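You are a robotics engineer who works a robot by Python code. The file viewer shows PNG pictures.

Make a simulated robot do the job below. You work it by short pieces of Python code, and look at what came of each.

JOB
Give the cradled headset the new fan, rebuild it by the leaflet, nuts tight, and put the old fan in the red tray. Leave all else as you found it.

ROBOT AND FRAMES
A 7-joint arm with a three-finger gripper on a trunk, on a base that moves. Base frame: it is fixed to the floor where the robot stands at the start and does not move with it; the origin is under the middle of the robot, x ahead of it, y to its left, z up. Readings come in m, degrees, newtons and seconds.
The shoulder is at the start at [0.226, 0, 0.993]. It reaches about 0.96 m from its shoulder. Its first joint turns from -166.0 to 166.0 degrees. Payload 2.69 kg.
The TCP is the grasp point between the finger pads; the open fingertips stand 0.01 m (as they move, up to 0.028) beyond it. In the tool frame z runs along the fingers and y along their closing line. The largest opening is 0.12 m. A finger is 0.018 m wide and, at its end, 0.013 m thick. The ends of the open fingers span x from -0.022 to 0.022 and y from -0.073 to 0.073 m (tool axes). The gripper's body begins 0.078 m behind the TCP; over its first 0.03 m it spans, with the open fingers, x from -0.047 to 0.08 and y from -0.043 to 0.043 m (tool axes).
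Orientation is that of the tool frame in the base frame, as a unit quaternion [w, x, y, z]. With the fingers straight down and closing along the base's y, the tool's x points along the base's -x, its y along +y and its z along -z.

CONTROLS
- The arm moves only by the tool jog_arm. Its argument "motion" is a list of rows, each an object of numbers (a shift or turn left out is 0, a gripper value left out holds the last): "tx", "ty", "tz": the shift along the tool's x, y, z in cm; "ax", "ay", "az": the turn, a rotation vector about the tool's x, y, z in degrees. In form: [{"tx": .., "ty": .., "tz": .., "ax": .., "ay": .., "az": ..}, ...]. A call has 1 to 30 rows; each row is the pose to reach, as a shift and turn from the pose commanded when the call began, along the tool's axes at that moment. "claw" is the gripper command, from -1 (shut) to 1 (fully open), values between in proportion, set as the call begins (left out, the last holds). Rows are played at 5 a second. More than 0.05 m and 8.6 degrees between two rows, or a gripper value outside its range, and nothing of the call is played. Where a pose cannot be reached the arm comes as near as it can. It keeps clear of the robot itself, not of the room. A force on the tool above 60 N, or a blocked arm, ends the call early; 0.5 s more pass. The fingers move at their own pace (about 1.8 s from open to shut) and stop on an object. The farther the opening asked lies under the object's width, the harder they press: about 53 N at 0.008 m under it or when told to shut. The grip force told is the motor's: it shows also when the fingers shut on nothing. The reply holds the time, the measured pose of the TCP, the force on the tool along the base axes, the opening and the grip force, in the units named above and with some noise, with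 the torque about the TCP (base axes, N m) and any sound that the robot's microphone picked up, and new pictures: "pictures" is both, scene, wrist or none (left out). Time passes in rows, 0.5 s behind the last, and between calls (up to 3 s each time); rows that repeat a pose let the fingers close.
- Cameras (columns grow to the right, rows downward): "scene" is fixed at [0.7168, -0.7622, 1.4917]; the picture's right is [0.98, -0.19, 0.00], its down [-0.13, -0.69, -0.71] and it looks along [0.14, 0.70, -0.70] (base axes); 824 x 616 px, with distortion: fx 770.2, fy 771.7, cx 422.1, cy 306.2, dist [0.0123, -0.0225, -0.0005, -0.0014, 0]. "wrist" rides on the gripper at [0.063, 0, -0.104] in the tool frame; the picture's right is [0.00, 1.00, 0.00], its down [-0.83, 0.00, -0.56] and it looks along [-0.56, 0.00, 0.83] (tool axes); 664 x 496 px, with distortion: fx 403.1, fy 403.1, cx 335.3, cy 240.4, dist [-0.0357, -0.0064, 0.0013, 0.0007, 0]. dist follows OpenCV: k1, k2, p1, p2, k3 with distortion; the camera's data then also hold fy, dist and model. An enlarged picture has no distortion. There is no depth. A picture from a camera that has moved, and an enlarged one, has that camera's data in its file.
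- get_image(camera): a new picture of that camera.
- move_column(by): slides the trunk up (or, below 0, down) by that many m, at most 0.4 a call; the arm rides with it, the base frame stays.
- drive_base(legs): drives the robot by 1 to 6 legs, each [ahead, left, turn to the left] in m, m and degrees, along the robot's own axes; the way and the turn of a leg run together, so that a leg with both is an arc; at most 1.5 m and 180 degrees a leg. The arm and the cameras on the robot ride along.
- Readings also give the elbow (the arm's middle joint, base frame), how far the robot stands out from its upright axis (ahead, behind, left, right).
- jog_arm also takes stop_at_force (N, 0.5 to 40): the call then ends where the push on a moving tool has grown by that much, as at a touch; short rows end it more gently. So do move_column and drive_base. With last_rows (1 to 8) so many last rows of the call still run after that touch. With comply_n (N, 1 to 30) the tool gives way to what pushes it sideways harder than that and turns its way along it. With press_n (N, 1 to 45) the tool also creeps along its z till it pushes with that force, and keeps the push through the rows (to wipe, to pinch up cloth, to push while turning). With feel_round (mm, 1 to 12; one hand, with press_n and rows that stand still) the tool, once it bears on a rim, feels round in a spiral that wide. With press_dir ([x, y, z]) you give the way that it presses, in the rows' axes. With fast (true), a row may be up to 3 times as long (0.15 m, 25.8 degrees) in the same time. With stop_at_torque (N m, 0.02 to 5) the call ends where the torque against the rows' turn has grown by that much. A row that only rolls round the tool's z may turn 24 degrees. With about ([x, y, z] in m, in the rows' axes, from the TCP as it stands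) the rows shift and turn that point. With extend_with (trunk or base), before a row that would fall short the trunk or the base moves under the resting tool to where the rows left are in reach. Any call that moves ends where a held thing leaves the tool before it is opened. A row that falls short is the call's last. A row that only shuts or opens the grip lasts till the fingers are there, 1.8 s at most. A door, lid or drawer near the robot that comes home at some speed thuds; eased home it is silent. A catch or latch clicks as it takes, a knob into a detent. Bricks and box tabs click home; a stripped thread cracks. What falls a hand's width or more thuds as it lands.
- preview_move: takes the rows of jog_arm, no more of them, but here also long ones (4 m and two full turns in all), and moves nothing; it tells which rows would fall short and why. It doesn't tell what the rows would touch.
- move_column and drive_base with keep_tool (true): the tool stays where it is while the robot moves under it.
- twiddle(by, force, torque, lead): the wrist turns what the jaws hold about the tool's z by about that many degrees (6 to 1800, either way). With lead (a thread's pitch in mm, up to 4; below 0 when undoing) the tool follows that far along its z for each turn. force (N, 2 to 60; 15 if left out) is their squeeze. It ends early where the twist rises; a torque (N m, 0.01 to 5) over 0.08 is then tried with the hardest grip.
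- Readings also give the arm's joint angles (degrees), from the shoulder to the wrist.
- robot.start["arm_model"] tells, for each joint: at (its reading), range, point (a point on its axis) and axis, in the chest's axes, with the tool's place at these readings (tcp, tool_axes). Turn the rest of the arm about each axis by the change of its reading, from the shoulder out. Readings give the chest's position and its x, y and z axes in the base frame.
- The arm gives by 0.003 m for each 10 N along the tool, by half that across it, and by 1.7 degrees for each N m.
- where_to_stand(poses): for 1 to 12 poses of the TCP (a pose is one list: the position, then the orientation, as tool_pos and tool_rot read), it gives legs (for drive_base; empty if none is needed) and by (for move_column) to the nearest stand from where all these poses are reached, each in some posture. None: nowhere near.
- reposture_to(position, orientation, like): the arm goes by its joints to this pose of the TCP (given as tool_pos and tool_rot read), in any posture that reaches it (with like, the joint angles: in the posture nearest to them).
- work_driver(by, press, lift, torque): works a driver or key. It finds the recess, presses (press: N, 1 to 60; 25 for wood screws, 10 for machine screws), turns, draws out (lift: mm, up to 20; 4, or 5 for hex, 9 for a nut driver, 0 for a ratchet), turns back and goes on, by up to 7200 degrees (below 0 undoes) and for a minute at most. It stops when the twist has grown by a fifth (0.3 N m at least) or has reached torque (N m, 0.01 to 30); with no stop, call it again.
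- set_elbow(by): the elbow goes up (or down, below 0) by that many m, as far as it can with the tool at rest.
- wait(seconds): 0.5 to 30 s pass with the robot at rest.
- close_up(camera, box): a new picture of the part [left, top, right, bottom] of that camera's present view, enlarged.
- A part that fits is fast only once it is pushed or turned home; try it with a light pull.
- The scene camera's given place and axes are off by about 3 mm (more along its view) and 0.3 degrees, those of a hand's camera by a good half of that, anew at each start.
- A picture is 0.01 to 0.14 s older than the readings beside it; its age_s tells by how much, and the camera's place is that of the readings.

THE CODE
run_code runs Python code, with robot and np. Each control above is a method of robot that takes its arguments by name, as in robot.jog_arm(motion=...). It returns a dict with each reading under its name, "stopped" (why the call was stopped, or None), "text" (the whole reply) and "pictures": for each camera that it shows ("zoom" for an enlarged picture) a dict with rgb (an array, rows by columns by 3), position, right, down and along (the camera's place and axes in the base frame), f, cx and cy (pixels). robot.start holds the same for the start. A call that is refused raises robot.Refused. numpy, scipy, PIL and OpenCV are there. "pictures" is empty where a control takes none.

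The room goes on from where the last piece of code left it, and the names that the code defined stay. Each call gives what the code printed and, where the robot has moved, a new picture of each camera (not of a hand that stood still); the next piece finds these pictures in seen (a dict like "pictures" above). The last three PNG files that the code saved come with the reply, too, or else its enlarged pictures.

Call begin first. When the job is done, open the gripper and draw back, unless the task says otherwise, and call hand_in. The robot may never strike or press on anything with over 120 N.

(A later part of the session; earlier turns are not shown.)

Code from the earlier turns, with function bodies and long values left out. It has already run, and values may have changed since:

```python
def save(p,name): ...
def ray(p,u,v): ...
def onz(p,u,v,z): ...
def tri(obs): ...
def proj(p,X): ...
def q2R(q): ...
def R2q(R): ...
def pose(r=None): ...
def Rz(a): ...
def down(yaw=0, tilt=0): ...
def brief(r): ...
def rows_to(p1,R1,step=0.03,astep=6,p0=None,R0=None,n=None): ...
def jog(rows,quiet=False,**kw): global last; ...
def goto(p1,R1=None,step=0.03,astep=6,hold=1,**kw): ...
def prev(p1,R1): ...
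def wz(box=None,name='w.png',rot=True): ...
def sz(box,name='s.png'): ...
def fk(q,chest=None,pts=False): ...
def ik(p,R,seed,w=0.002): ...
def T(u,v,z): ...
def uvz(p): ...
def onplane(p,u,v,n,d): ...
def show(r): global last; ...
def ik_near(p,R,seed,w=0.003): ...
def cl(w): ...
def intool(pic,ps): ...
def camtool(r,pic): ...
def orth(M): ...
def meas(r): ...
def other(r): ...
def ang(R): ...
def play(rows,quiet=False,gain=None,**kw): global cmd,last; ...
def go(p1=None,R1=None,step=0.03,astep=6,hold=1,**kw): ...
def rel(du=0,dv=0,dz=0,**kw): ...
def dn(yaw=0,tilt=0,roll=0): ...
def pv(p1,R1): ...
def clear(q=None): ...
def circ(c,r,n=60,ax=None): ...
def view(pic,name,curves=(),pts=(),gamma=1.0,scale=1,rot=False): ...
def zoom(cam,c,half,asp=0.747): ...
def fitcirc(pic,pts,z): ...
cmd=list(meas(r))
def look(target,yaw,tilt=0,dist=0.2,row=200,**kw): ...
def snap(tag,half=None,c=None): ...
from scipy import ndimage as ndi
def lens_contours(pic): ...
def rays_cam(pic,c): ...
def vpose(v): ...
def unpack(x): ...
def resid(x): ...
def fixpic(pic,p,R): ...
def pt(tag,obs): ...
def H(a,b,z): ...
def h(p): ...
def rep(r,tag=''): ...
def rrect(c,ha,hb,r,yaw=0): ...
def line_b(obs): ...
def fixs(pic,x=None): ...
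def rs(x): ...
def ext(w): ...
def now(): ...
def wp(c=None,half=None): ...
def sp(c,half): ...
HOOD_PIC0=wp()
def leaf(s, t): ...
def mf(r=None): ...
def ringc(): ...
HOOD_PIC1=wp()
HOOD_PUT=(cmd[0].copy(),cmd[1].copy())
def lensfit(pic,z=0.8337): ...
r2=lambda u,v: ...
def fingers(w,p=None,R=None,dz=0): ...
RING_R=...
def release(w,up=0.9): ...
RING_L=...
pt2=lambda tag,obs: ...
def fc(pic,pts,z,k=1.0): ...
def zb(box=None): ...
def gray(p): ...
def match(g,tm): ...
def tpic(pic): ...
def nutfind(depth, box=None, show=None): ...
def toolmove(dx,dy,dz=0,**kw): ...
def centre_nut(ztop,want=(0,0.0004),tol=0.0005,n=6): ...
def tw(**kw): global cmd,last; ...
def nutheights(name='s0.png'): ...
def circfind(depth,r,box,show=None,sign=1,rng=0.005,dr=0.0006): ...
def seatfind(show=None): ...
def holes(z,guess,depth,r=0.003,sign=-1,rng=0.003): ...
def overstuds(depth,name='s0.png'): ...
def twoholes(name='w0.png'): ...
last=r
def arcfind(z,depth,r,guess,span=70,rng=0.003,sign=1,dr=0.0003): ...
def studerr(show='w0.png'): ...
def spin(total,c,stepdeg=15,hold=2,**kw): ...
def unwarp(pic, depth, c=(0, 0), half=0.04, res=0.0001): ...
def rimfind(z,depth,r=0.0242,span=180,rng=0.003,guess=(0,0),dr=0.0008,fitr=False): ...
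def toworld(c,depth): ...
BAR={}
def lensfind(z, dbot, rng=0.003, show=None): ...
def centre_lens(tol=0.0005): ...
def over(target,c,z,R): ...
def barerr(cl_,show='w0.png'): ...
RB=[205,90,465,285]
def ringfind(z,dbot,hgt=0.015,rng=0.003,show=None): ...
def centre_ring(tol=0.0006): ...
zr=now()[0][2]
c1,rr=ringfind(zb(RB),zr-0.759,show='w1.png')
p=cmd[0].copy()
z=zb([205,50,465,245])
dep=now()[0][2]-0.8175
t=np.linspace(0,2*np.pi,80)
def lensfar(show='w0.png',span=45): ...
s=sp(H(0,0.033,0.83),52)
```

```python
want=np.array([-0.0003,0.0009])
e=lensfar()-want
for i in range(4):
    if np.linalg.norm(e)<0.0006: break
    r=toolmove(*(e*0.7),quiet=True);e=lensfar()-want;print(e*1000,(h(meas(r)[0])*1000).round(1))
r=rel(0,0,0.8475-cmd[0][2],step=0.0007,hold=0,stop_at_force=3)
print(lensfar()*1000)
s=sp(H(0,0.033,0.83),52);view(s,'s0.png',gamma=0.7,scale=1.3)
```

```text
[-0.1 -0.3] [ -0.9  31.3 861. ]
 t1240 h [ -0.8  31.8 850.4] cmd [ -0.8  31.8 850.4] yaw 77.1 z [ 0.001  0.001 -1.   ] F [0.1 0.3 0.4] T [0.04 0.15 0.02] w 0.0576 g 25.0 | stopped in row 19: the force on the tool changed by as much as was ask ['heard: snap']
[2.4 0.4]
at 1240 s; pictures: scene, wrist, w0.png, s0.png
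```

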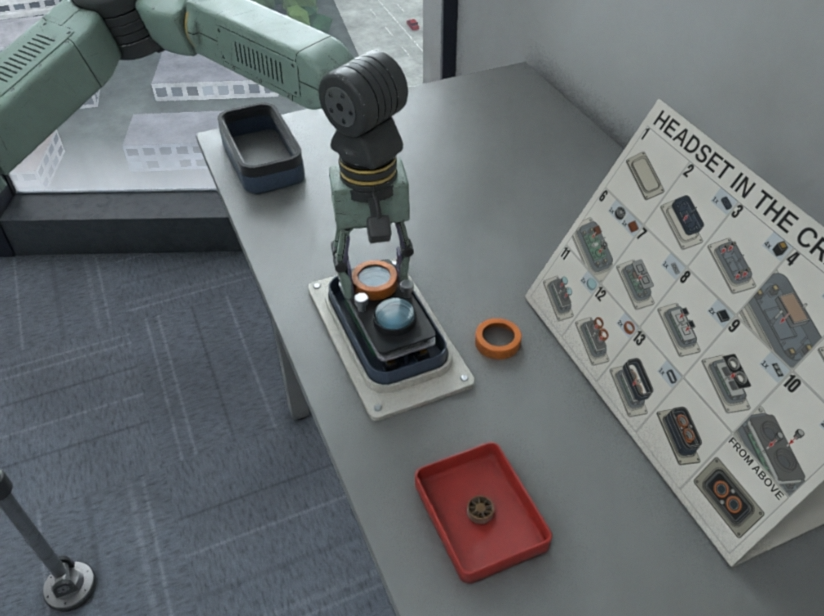

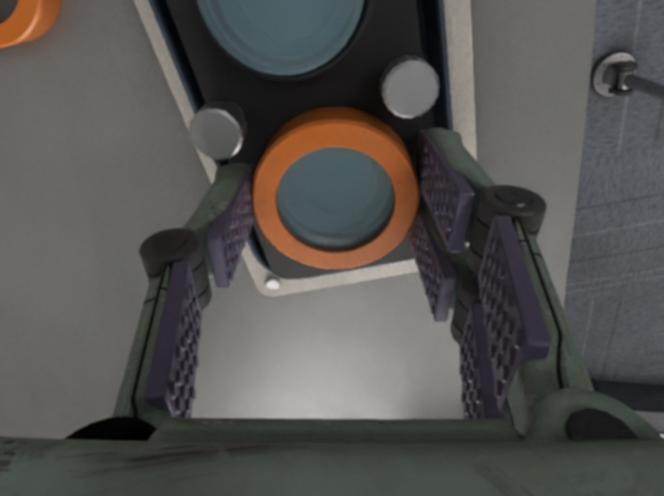

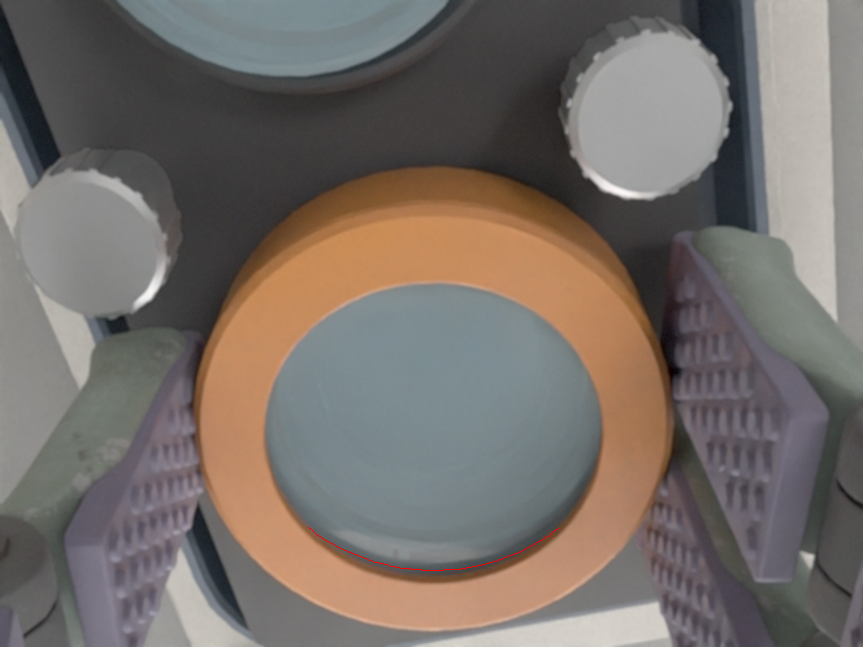

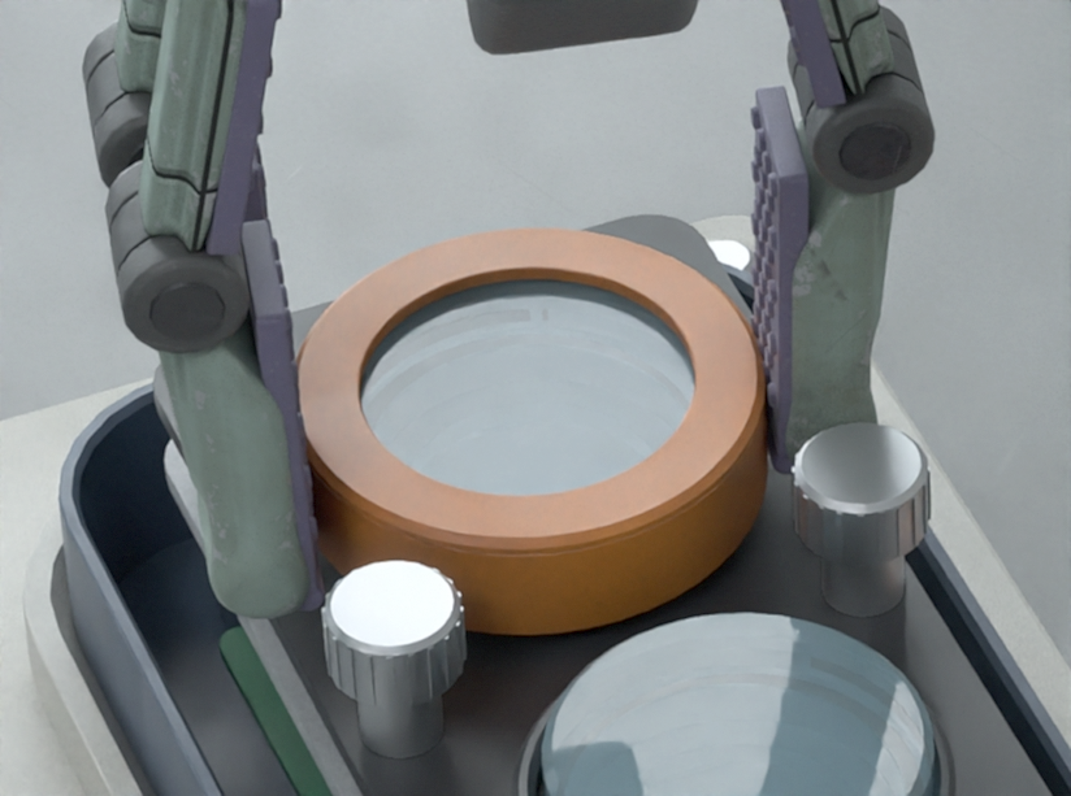

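```python
r=rel(0,0,-0.002,step=0.0007,hold=3);print(mf())
r=rel(0,0,0.002,step=0.001,hold=3,quiet=True);print(mf(),(h(meas(r)[0])*1000).round(1),other(r))
for i in range(3):
    if mf()[2]<-1.0: break
    r=rel(0,0,0.0005,step=0.001,hold=3,quiet=True);print(mf(),(h(meas(r)[0])*1000).round(1),other(r))
r=go(np.r_[cmd[0][:2],0.8498],step=0.001,hold=2,gain=0);print(mf())
r=play([{}]*4,claw=cl(0.070))
r=rel(0,0,0.025,step=0.006,hold=2)
s=sp(H(0,0.033,0.83),52);view(s,'s0.png',gamma=0.7,scale=1.3)
print(lensfit(wp(),0.835))
```

```text
t1241 h [ -0.9  31.7 850.3] cmd [ -0.8  31.8 848.4] yaw 77.1 z [ 0.001  0.001 -1.   ] F [2.3 2.3 1.2] T [ 0.06  0.19 -0.04] w 0.0576 g 24.6 |  ['mean force: [1.14, 2.78, 2.34]']
[1.7211 2.4629 2.34  ]
[1.2705 2.7382 0.17  ] [ -0.7  31.6 850.4] ['mean force: [0.64, 2.95, 0.17]']
[-0.3014  3.6342 -0.04  ] [ -0.5  31.6 850.4] ['mean force: [-1.09, 3.48, -0.04]']
[-0.2536  3.1623  0.52  ] [ -0.4  32.2 849.8] ['mean force: [-0.94, 3.03, 0.52]']
[-0.895   2.9988 -1.73  ] [ -0.3  31.6 849.5] ['mean force: [-1.53, 2.73, -1.73]']
 t1246 h [ -0.3  31.6 849.4] cmd [ -0.8  31.8 849.8] yaw 77.0 z [-0.001  0.003 -1.   ] F [-0.8  3.3  0.9] T [ 0.05  0.08 -0.06] w 0.0576 g 25.2 |  ['mean force: [-2.1, 3.51, 0.43]']
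[-1.2804  3.8847  0.43  ]
 t1247 h [ -0.6  30.1 850.5] cmd [ -0.7  31.5 849.9] yaw 77.0 z [-0.001  0.004 -1.   ] F [-0.7  0.1 -1.7] T [0.04 0.02 0.03] w 0.0703 g 0.0 |  ['mean force: [-0.39, 0.83, 0.32]']
 t1249 h [ -1.1  32.9 874.8] cmd [ -0.7  31.5 874.9] yaw 77.0 z [ 0.001  0.004 -1.   ] F [-0.3  0.7 -0.2] T [ 0.03  0.   -0.01] w 0.0703 g 0.1 |  ['mean force: [0.02, 0.2, 0.1]']
[[-0.3, 31.1, 19.8]]
at 1249 s; pictures: scene, wrist, s0.png
```

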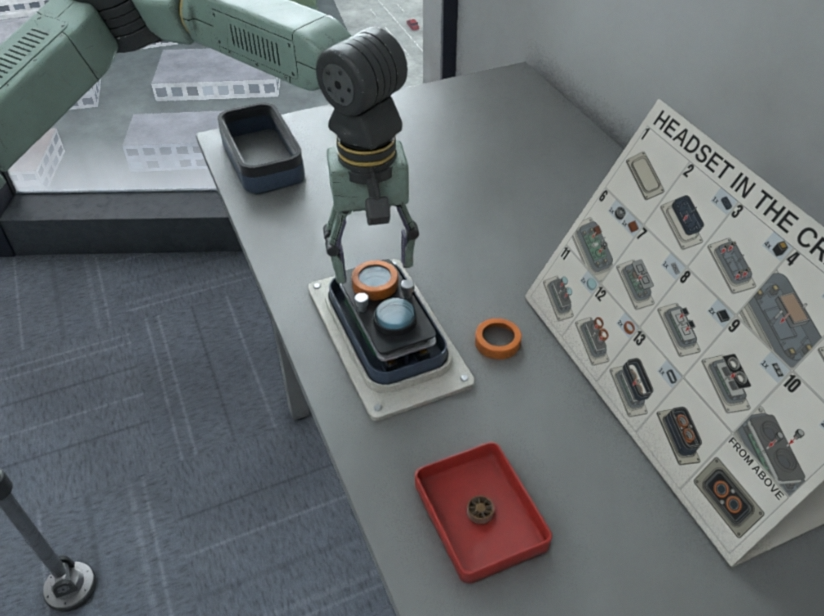

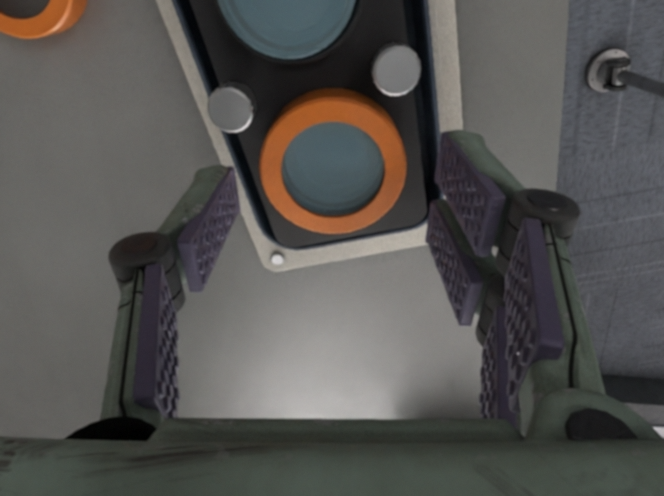

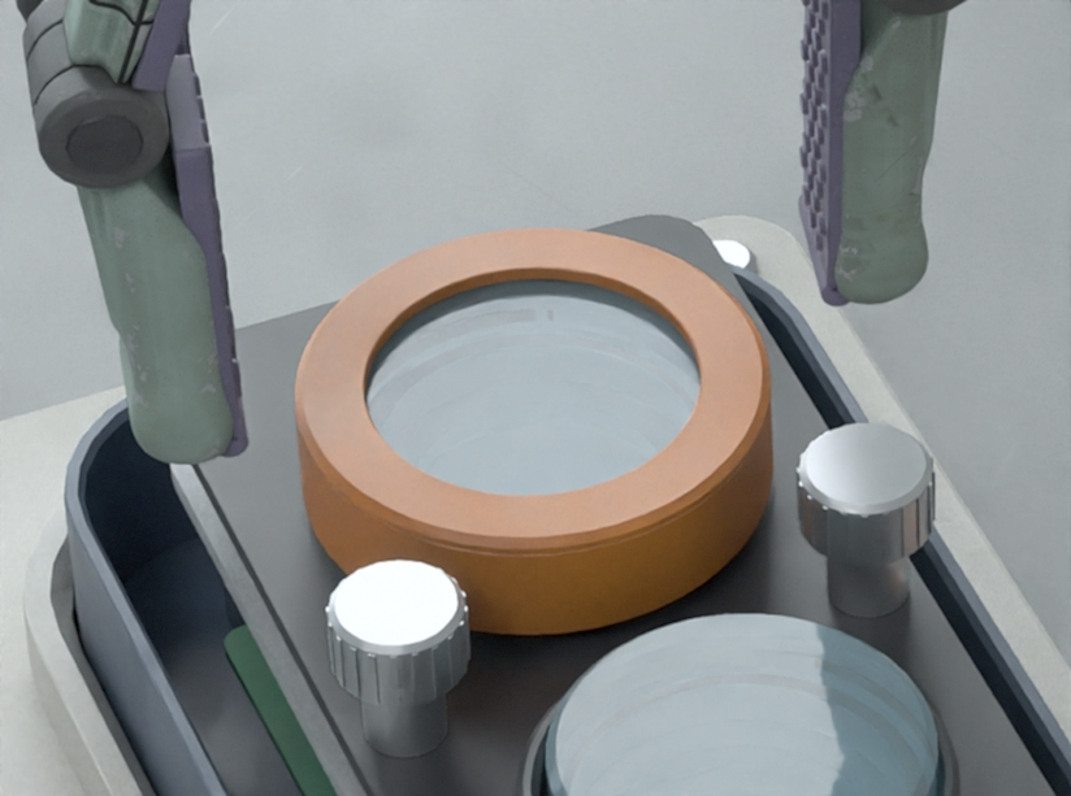

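```python
r=go(H(0,0.032,0.895),step=0.02,hold=0,quiet=True,claw=cl(0.074))
pl=RING_R['put'][0]
r=go(np.r_[pl[:2],0.895],dn(103),step=0.03,hold=0,quiet=True)
r=go(np.r_[pl[:2],0.815],dn(103),step=0.02,hold=2)
c,rr=ringfind(zb([205,50,465,245]),now()[0][2]-0.759,rng=0.004);print(c*1000)
r=rel(0,0,0.7895-cmd[0][2],step=0.005,hold=3,stop_at_force=4)
centre_ring()
print(h(meas(last)[0])*1000)
r=play([{}]*3,claw=cl(0.063),quiet=True)
r=play([{}]*5,claw=cl(0.0525))
zr=now()[0][2];print(zr)
r=rel(0,0,0.012,step=0.003,hold=2)
c1,rr=ringfind(zb(RB),zr-0.759,show='w1.png');print(c1*1000,rr)
```

```text
t1253 h [126.  -69.6 815.5] cmd [124.3 -70.4 815.1] yaw 102.8 z [ 0.004 -0.001 -1.   ] F [0.1 0.5 0.2] T [-0.   -0.01 -0.01] w 0.0736 g 0.0 |  ['mean force: [-0.14, 0.33, -0.34]']
[-0.   1.1]
 t1255 h [124.5 -70.5 789. ] cmd [124.3 -70.4 789.5] yaw 102.9 z [ 0.003 -0.001 -1.   ] F [0.3 0.7 0.5] T [-0.    0.04 -0.01] w 0.0736 g 0.2 |  ['mean force: [-0.31, 0.18, -0.13]']
[-0.5  0.2] 0.028900000000000002
[124.4819 -70.5422 788.9613]
 t1257 h [124.4 -70.5 789.2] cmd [124.3 -70.4 789.4] yaw 102.9 z [ 0.003 -0.001 -1.   ] F [-1.  -0.6 -0.8] T [-0.01 -0.04  0.03] w 0.057 g 24.5 |  ['mean force: [-0.21, 0.02, 0.04]']
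0.789302821438454
 t1259 h [124.  -71.4 801.6] cmd [124.3 -70.4 801.4] yaw 102.9 z [ 0.004 -0.001 -1.   ] F [ 0.1 -0.5  0.4] T [ 0.01 -0.03  0.  ] w 0.057 g 24.5 |  ['mean force: [-0.05, -0.44, 0.01]']
[-0.3  0.3] 0.028900000000000002
at 1259 s; pictures: scene, wrist, w0.png, w1.png
```

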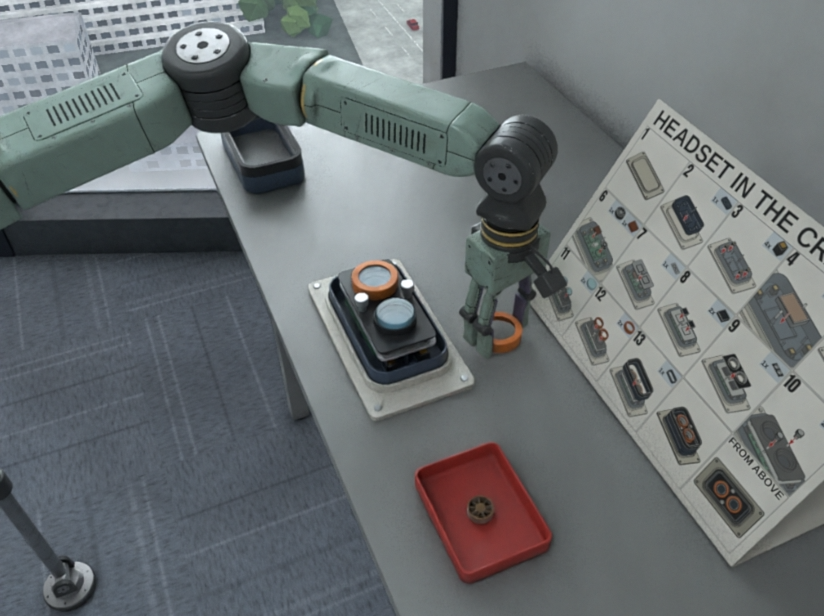

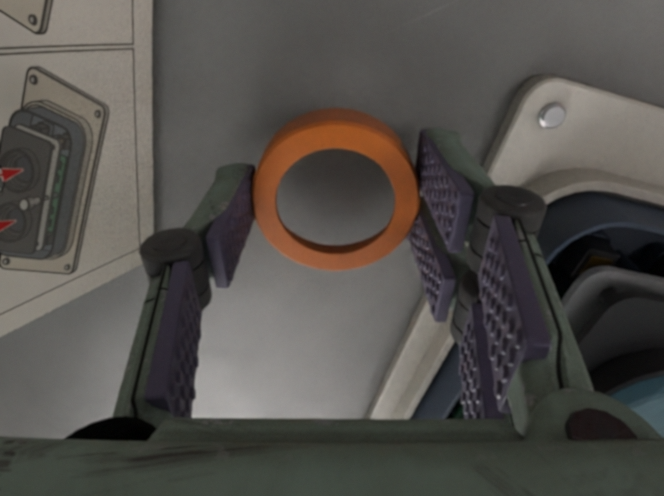

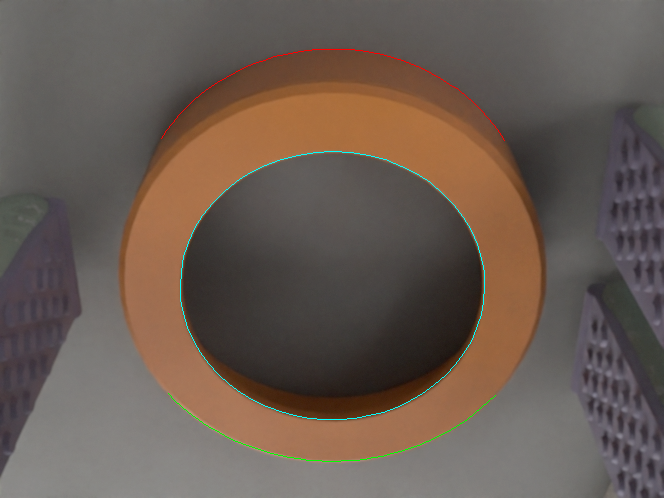

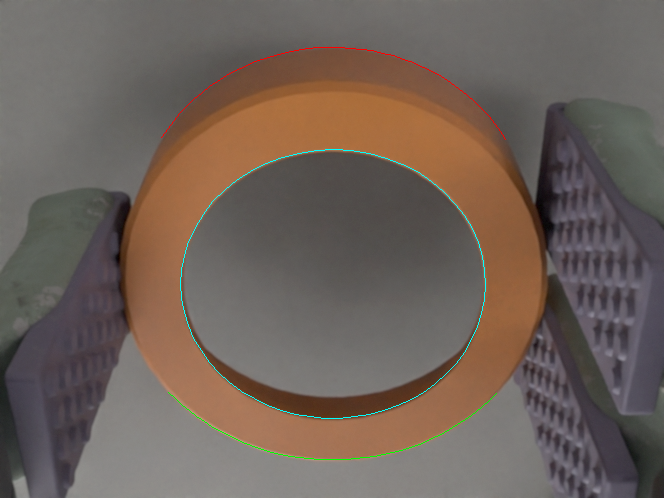

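```python
p=cmd[0].copy();p[2]=0.888
r=go(p,step=0.015,hold=0,quiet=True)
tg=H(-0.0003,-0.0340,0)
r=go(over(tg,c1,0.888,dn(103)),dn(103),step=0.02,hold=0,quiet=True)
r=go(over(tg,c1,0.880,dn(103)),dn(103),step=0.004,hold=3)
z=zb([205,50,465,245]);dep=now()[0][2]-0.8175
t=np.linspace(0,2*np.pi,80)
view(tpic(z),'w1.png',gamma=0.55,scale=1.5,curves=[np.c_[c1[0]+0.0253*np.cos(t),c1[1]+0.0253*np.sin(t),np.full(80,dep)],np.c_[c1[0]+0.0243*np.cos(t),c1[1]+0.0243*np.sin(t),np.full(80,dep-0.009)],np.c_[c1[0]+0.0226*np.cos(t),c1[1]+0.0226*np.sin(t),np.full(80,dep-0.0145)]])
print(lensfar()*1000)
s=sp(H(0,-0.033,0.84),52);view(s,'s0.png',gamma=0.8)
```

```text
t1263 h [ -1.4 -34.5 880.5] cmd [ -0.2 -34.3 880.1] yaw 103.3 z [-0.002 -0.003 -1.   ] F [ 0.3  0.1 -0.5] T [ 0.    0.   -0.04] w 0.057 g 24.7 |  ['mean force: [0.03, 0.03, -0.35]']
[-0.2 -0.8]
at 1263 s; pictures: scene, wrist, w1.png, w0.png, s0.png
```

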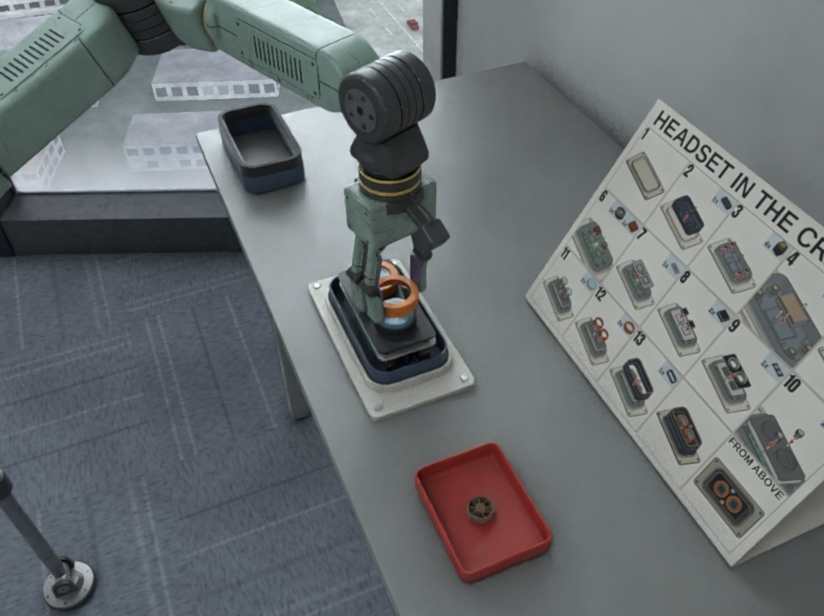

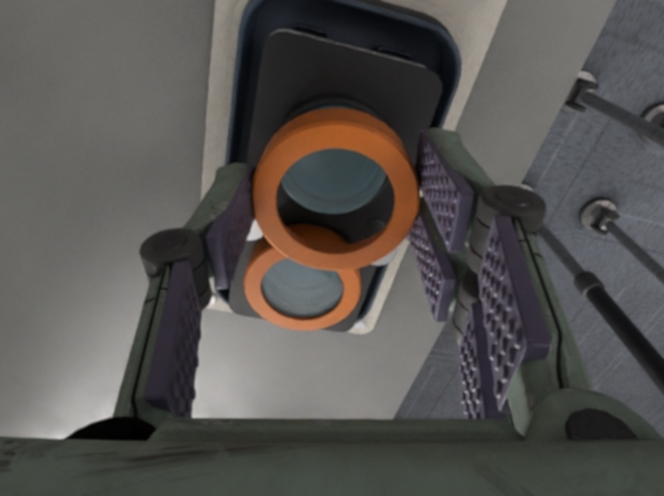

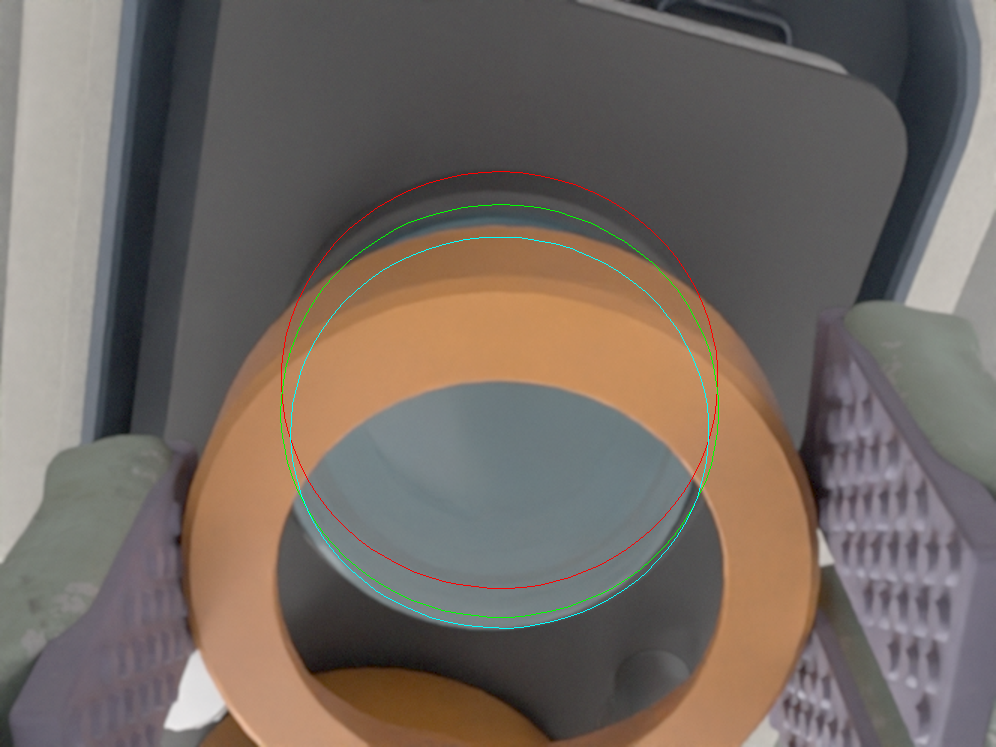

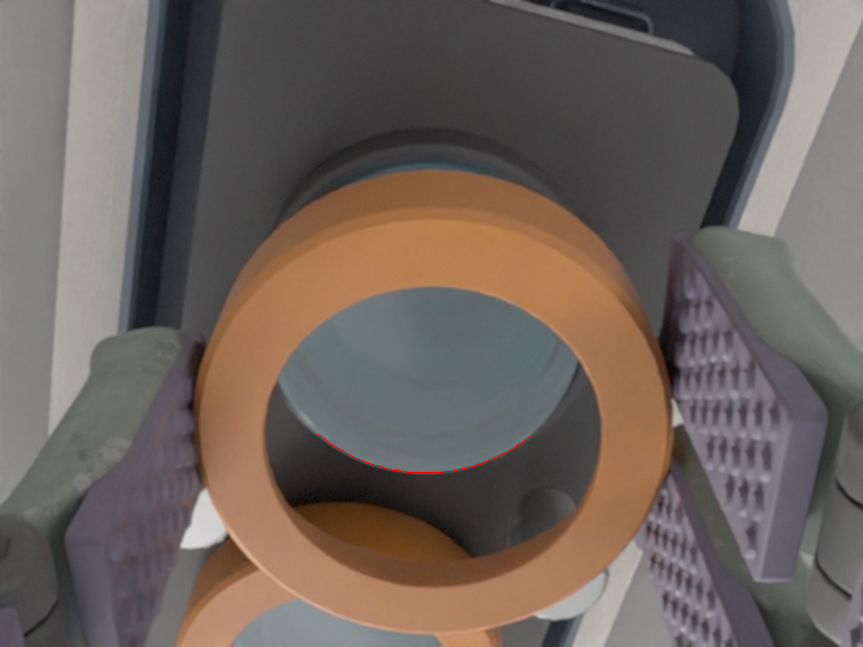

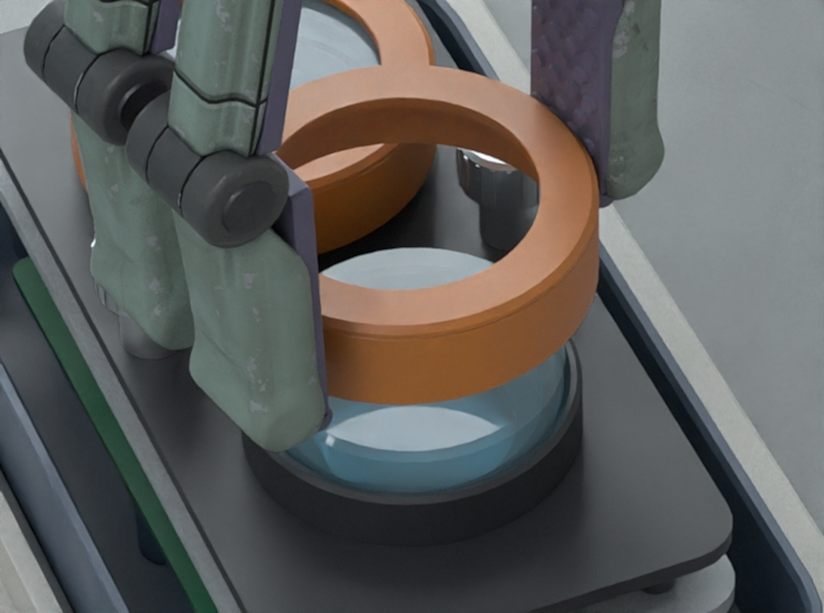

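```python
want=np.array([-0.0002,0.0001])
r=rel(0,0,0.870-cmd[0][2],step=0.003,hold=3);print(lensfar()*1000)
r=rel(0,0,0.861-cmd[0][2],step=0.002,hold=3,stop_at_force=2.5)
e=lensfar()-want;print(e*1000)
for i in range(4):
    if np.linalg.norm(e)<0.0006: break
    r=toolmove(*(e*0.7),quiet=True);e=lensfar()-want;print(e*1000,(h(meas(r)[0])*1000).round(1))
if np.linalg.norm(e)<0.0009:
    r=rel(0,0,0.8470-cmd[0][2],step=0.0007,hold=0,stop_at_force=3)
s=sp(H(0,-0.033,0.83),52);view(s,'s0.png',gamma=0.7,scale=1.3)
```

```text
t1265 h [  0.4 -35.4 869.4] cmd [ -0.2 -34.3 870. ] yaw 103.2 z [-0.003 -0.002 -1.   ] F [-0.2 -0.4 -0.4] T [0.04 0.03 0.01] w 0.057 g 23.7 |  ['mean force: [-0.11, -0.05, -0.51]']
[-0.4  0.2]
 t1267 h [ -0.7 -33.9 861.7] cmd [ -0.2 -34.3 861. ] yaw 103.2 z [-0.003 -0.002 -1.   ] F [-0.5 -0.6 -0.6] T [-0.02  0.   -0.04] w 0.057 g 24.6 |  ['mean force: [0.16, -0.02, -0.04]']
[ 0.4 -0.1]
 t1271 h [ -0.5 -34.7 849.9] cmd [ -0.5 -34.7 849.9] yaw 103.3 z [ 0.001 -0.001 -1.   ] F [-0.   0.8  0.4] T [ 0.08 -0.09  0.03] w 0.057 g 24.4 | stopped in row 21: the force on the tool changed by as much as was ask ['heard: snap']
at 1271 s; pictures: scene, wrist, w0.png, s0.png
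```

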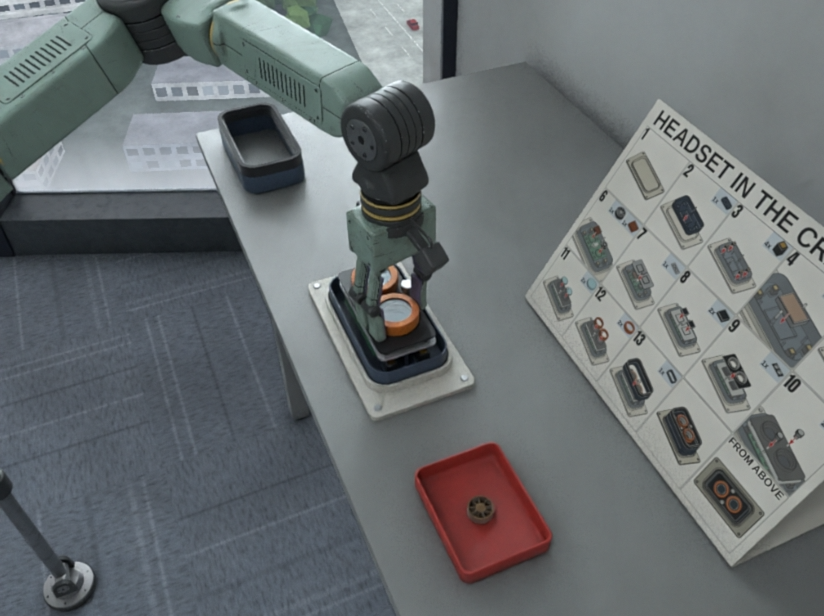

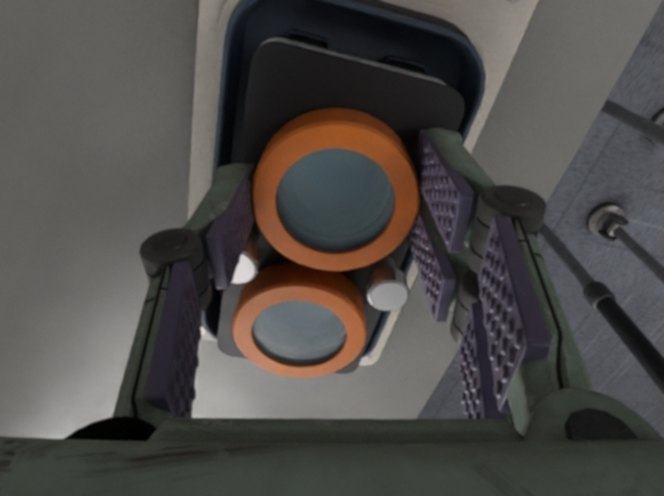

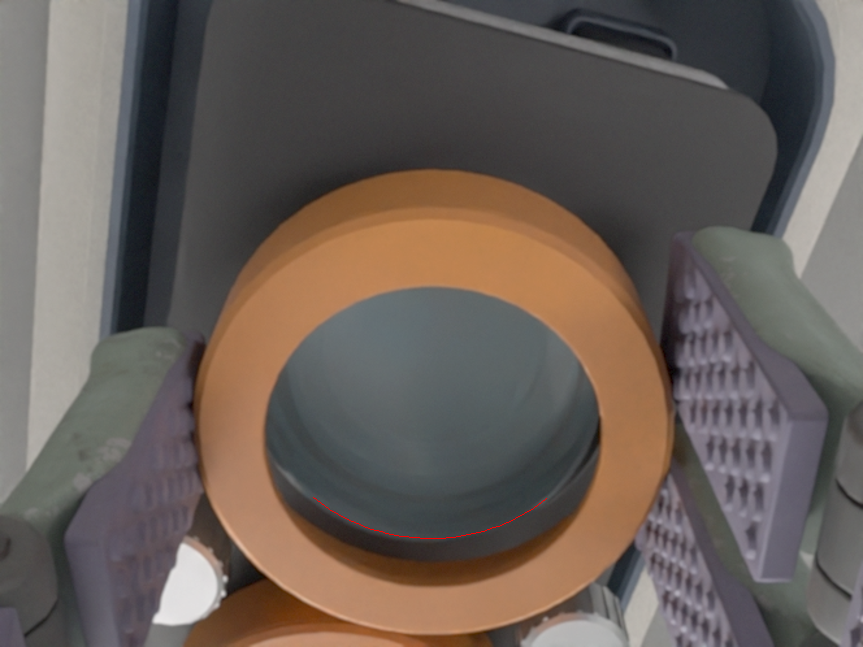

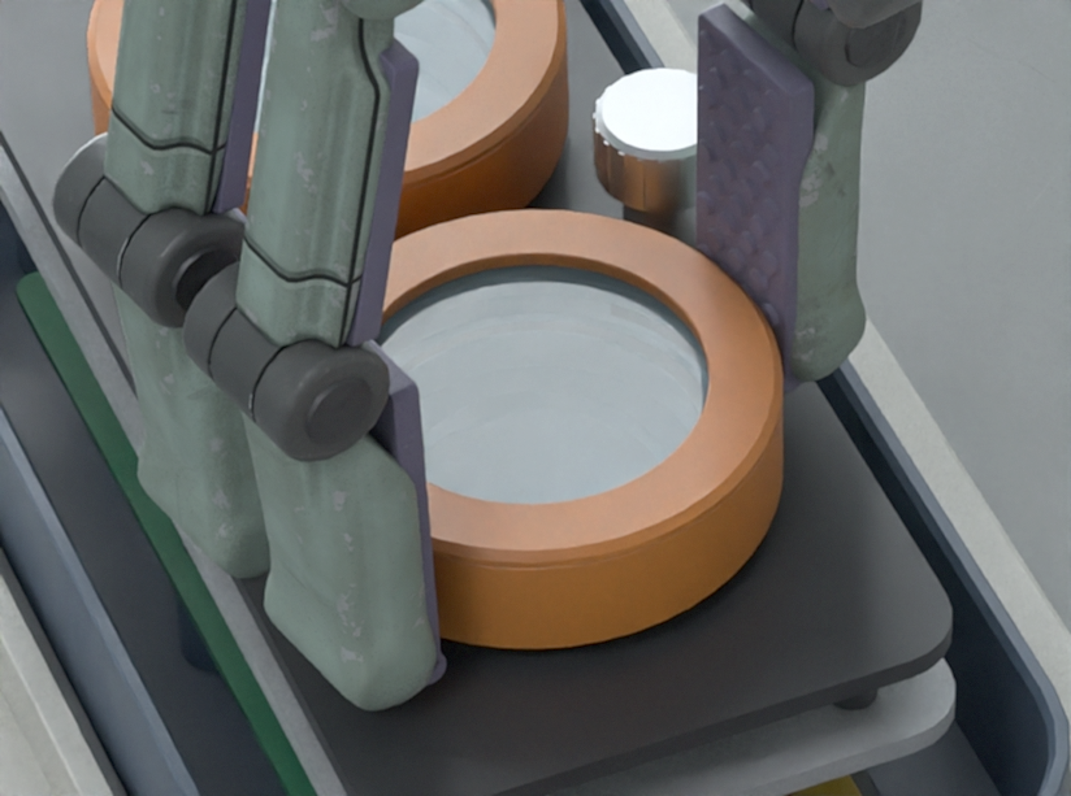

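```python
r=rel(0,0,-0.002,step=0.0007,hold=3);print(mf())
r=rel(0,0,0.002,step=0.001,hold=3,quiet=True);print(mf(),(h(meas(r)[0])*1000).round(1),other(r))
for i in range(3):
    if mf()[2]<-1.0: break
    r=rel(0,0,0.0005,step=0.001,hold=3,quiet=True);print(mf(),(h(meas(r)[0])*1000).round(1),other(r))
r=go(np.r_[cmd[0][:2],0.8496],step=0.001,hold=2,gain=0);print(mf())
r=play([{}]*4,claw=cl(0.070))
r=rel(0,0,0.025,step=0.006,hold=0,quiet=True)
r=go(H(0,0,0.90),dn(90),step=0.02,hold=0,claw=1,quiet=True)
r=go(H(0,0.01,0.93),dn(90),step=0.02,hold=3)
W_SH=wp()
print(lensfit(W_SH,0.835))
view(HOOD_PIC0,'w0.png',gamma=0.7);view(HOOD_PIC1,'w1.png',gamma=0.7)
s=sp(H(0,0,0.81),95);view(s,'s0.png',gamma=0.7,scale=1.3)
```

```text
t1273 h [ -0.6 -34.7 849.9] cmd [ -0.5 -34.7 847.9] yaw 103.4 z [ 0.002 -0.001 -1.   ] F [0.5 3.1 4.6] T [ 0.06 -0.07 -0.02] w 0.057 g 24.7 |  ['mean force: [-0.04, 2.26, 4.8]']
[0.4559 2.2139 4.8   ]
[0.4842 2.2485 0.25  ] [ -0.6 -34.7 849.9] ['mean force: [-0.02, 2.3, 0.25]']
[-1.2754  3.6786  0.75  ] [ -0.5 -34.7 850. ] ['mean force: [-2.05, 3.31, 0.75]']
[ 0.3344  2.7229 -1.6   ] [ -0.5 -34.7 850. ] ['mean force: [-0.27, 2.73, -1.6]']
 t1277 h [  0.2 -34.7 850.4] cmd [ -0.5 -34.7 849.6] yaw 103.3 z [ 0. -0. -1.] F [-1.6  3.3 -0.5] T [ 0.08 -0.13  0.  ] w 0.057 g 24.5 |  ['mean force: [-2.26, 2.92, 0.84]']
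[-1.5657  3.344   0.84  ]
 t1278 h [  0.1 -34.4 850.3] cmd [ -0.4 -34.6 849.7] yaw 103.3 z [ 0.002 -0.001 -1.   ] F [0.1 0.4 0.7] T [-0.   -0.02 -0.03] w 0.0706 g 0.5 |  ['mean force: [-0.09, -0.03, 0.21]']
 t1282 h [ -0.5  10.2 929.2] cmd [ -0.1  10.  929.8] yaw 89.8 z [-0.004  0.002 -1.   ] F [0.8 0.5 0. ] T [0.01 0.04 0.02] w 0.12 g 0.1 |  ['mean force: [0.01, 0.29, 0.15]']
[[-0.1, 32.0, 19.8]]
at 1282 s; pictures: scene, wrist, w0.png, w1.png, s0.png
```

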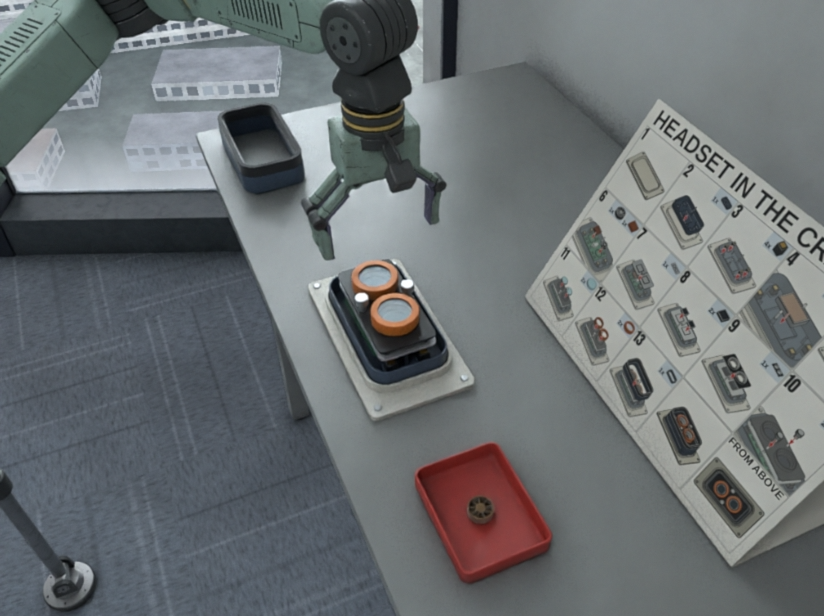

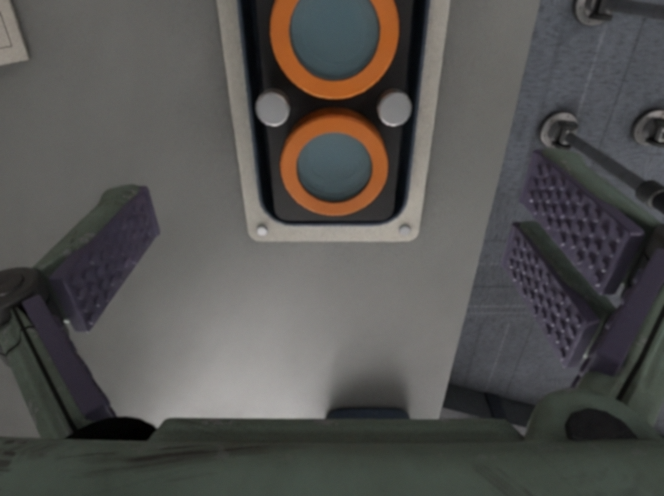

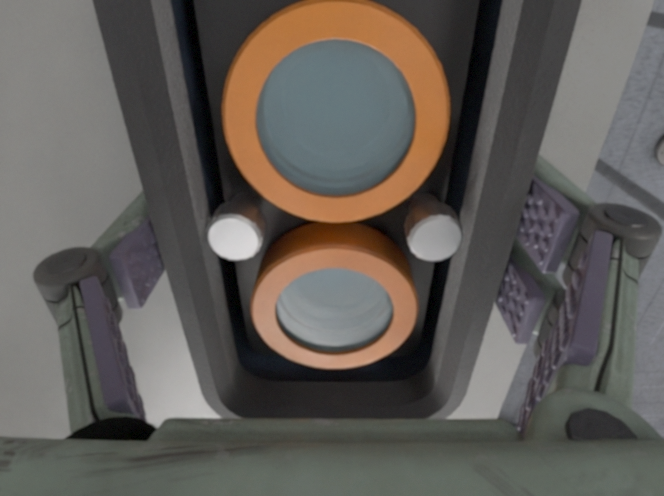

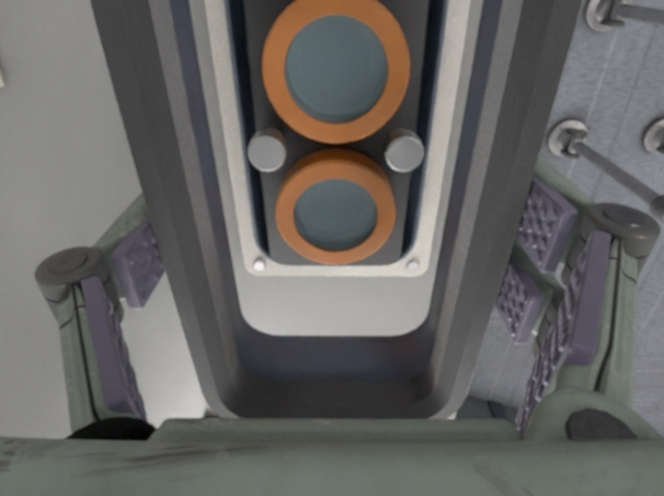

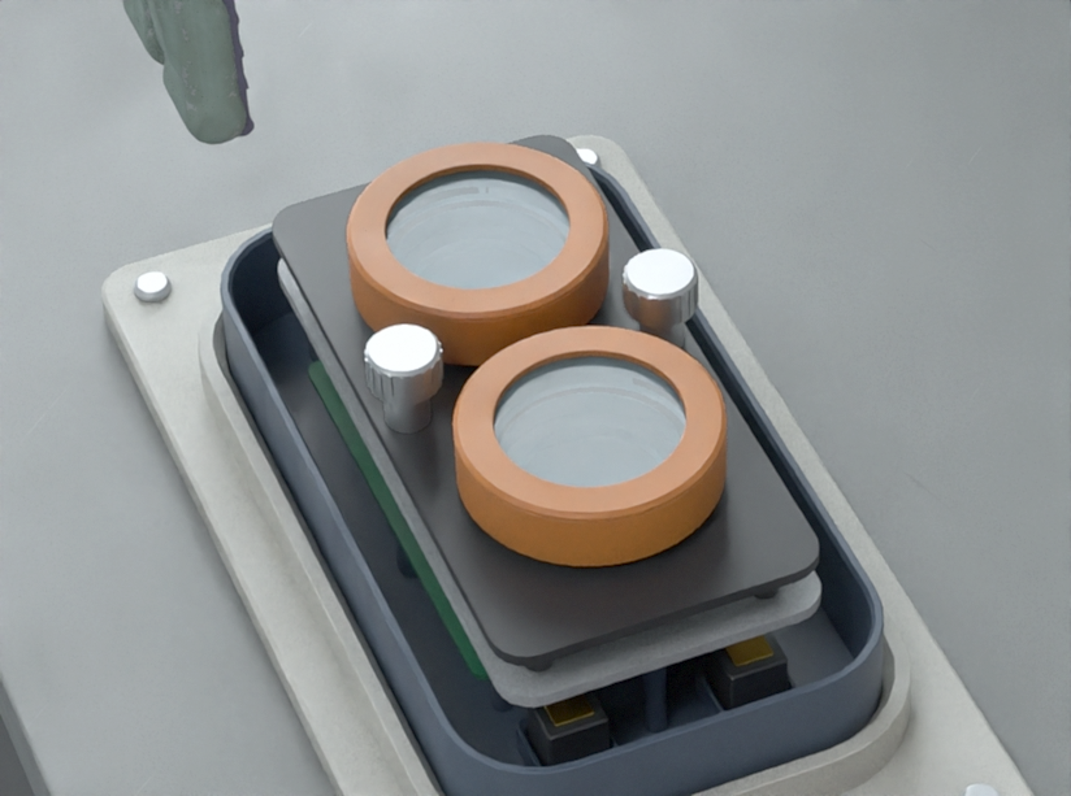

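```python
print(HOOD_PUT if not isinstance(HOOD_PUT,(tuple,list)) else (h(HOOD_PUT[0])*1000, ang(HOOD_PUT[1])))
ph=HOOD_PUT[0].copy()
r=go(np.r_[ph[:2],0.92],dn(90),step=0.04,hold=0,claw=1,quiet=True)
r=go(np.r_[ph[:2],0.84],dn(90),step=0.02,hold=3)
w=wp()
view(w,'w0.png',gamma=0.7,scale=1.4,curves=[rrect(np.r_[ph[:2],0.8075],0.05,0.091,0.025),rrect(np.r_[ph[:2],0.759],0.05,0.091,0.025)])
s=sp(np.r_[ph[:2],0.79],70);view(s,'s0.png',gamma=0.7,scale=1.3,curves=[rrect(np.r_[ph[:2],0.8075],0.05,0.091,0.025),rrect(np.r_[ph[:2],0.759],0.05,0.091,0.025)])
```

```text
(array([-40.1   , 450.3187, 794.8617]), np.float64(90.2548443572957))
 t1286 h [-37.3 450.4 839.1] cmd [-39.5 450.3 839.8] yaw 89.8 z [-0.003  0.002 -1.   ] F [-0.4 -0.1  0.1] T [0.02 0.01 0.03] w 0.12 g 0.0 |  ['mean force: [-0.03, 0.29, -0.08]']
at 1286 s; pictures: scene, wrist, w0.png, s0.png
```

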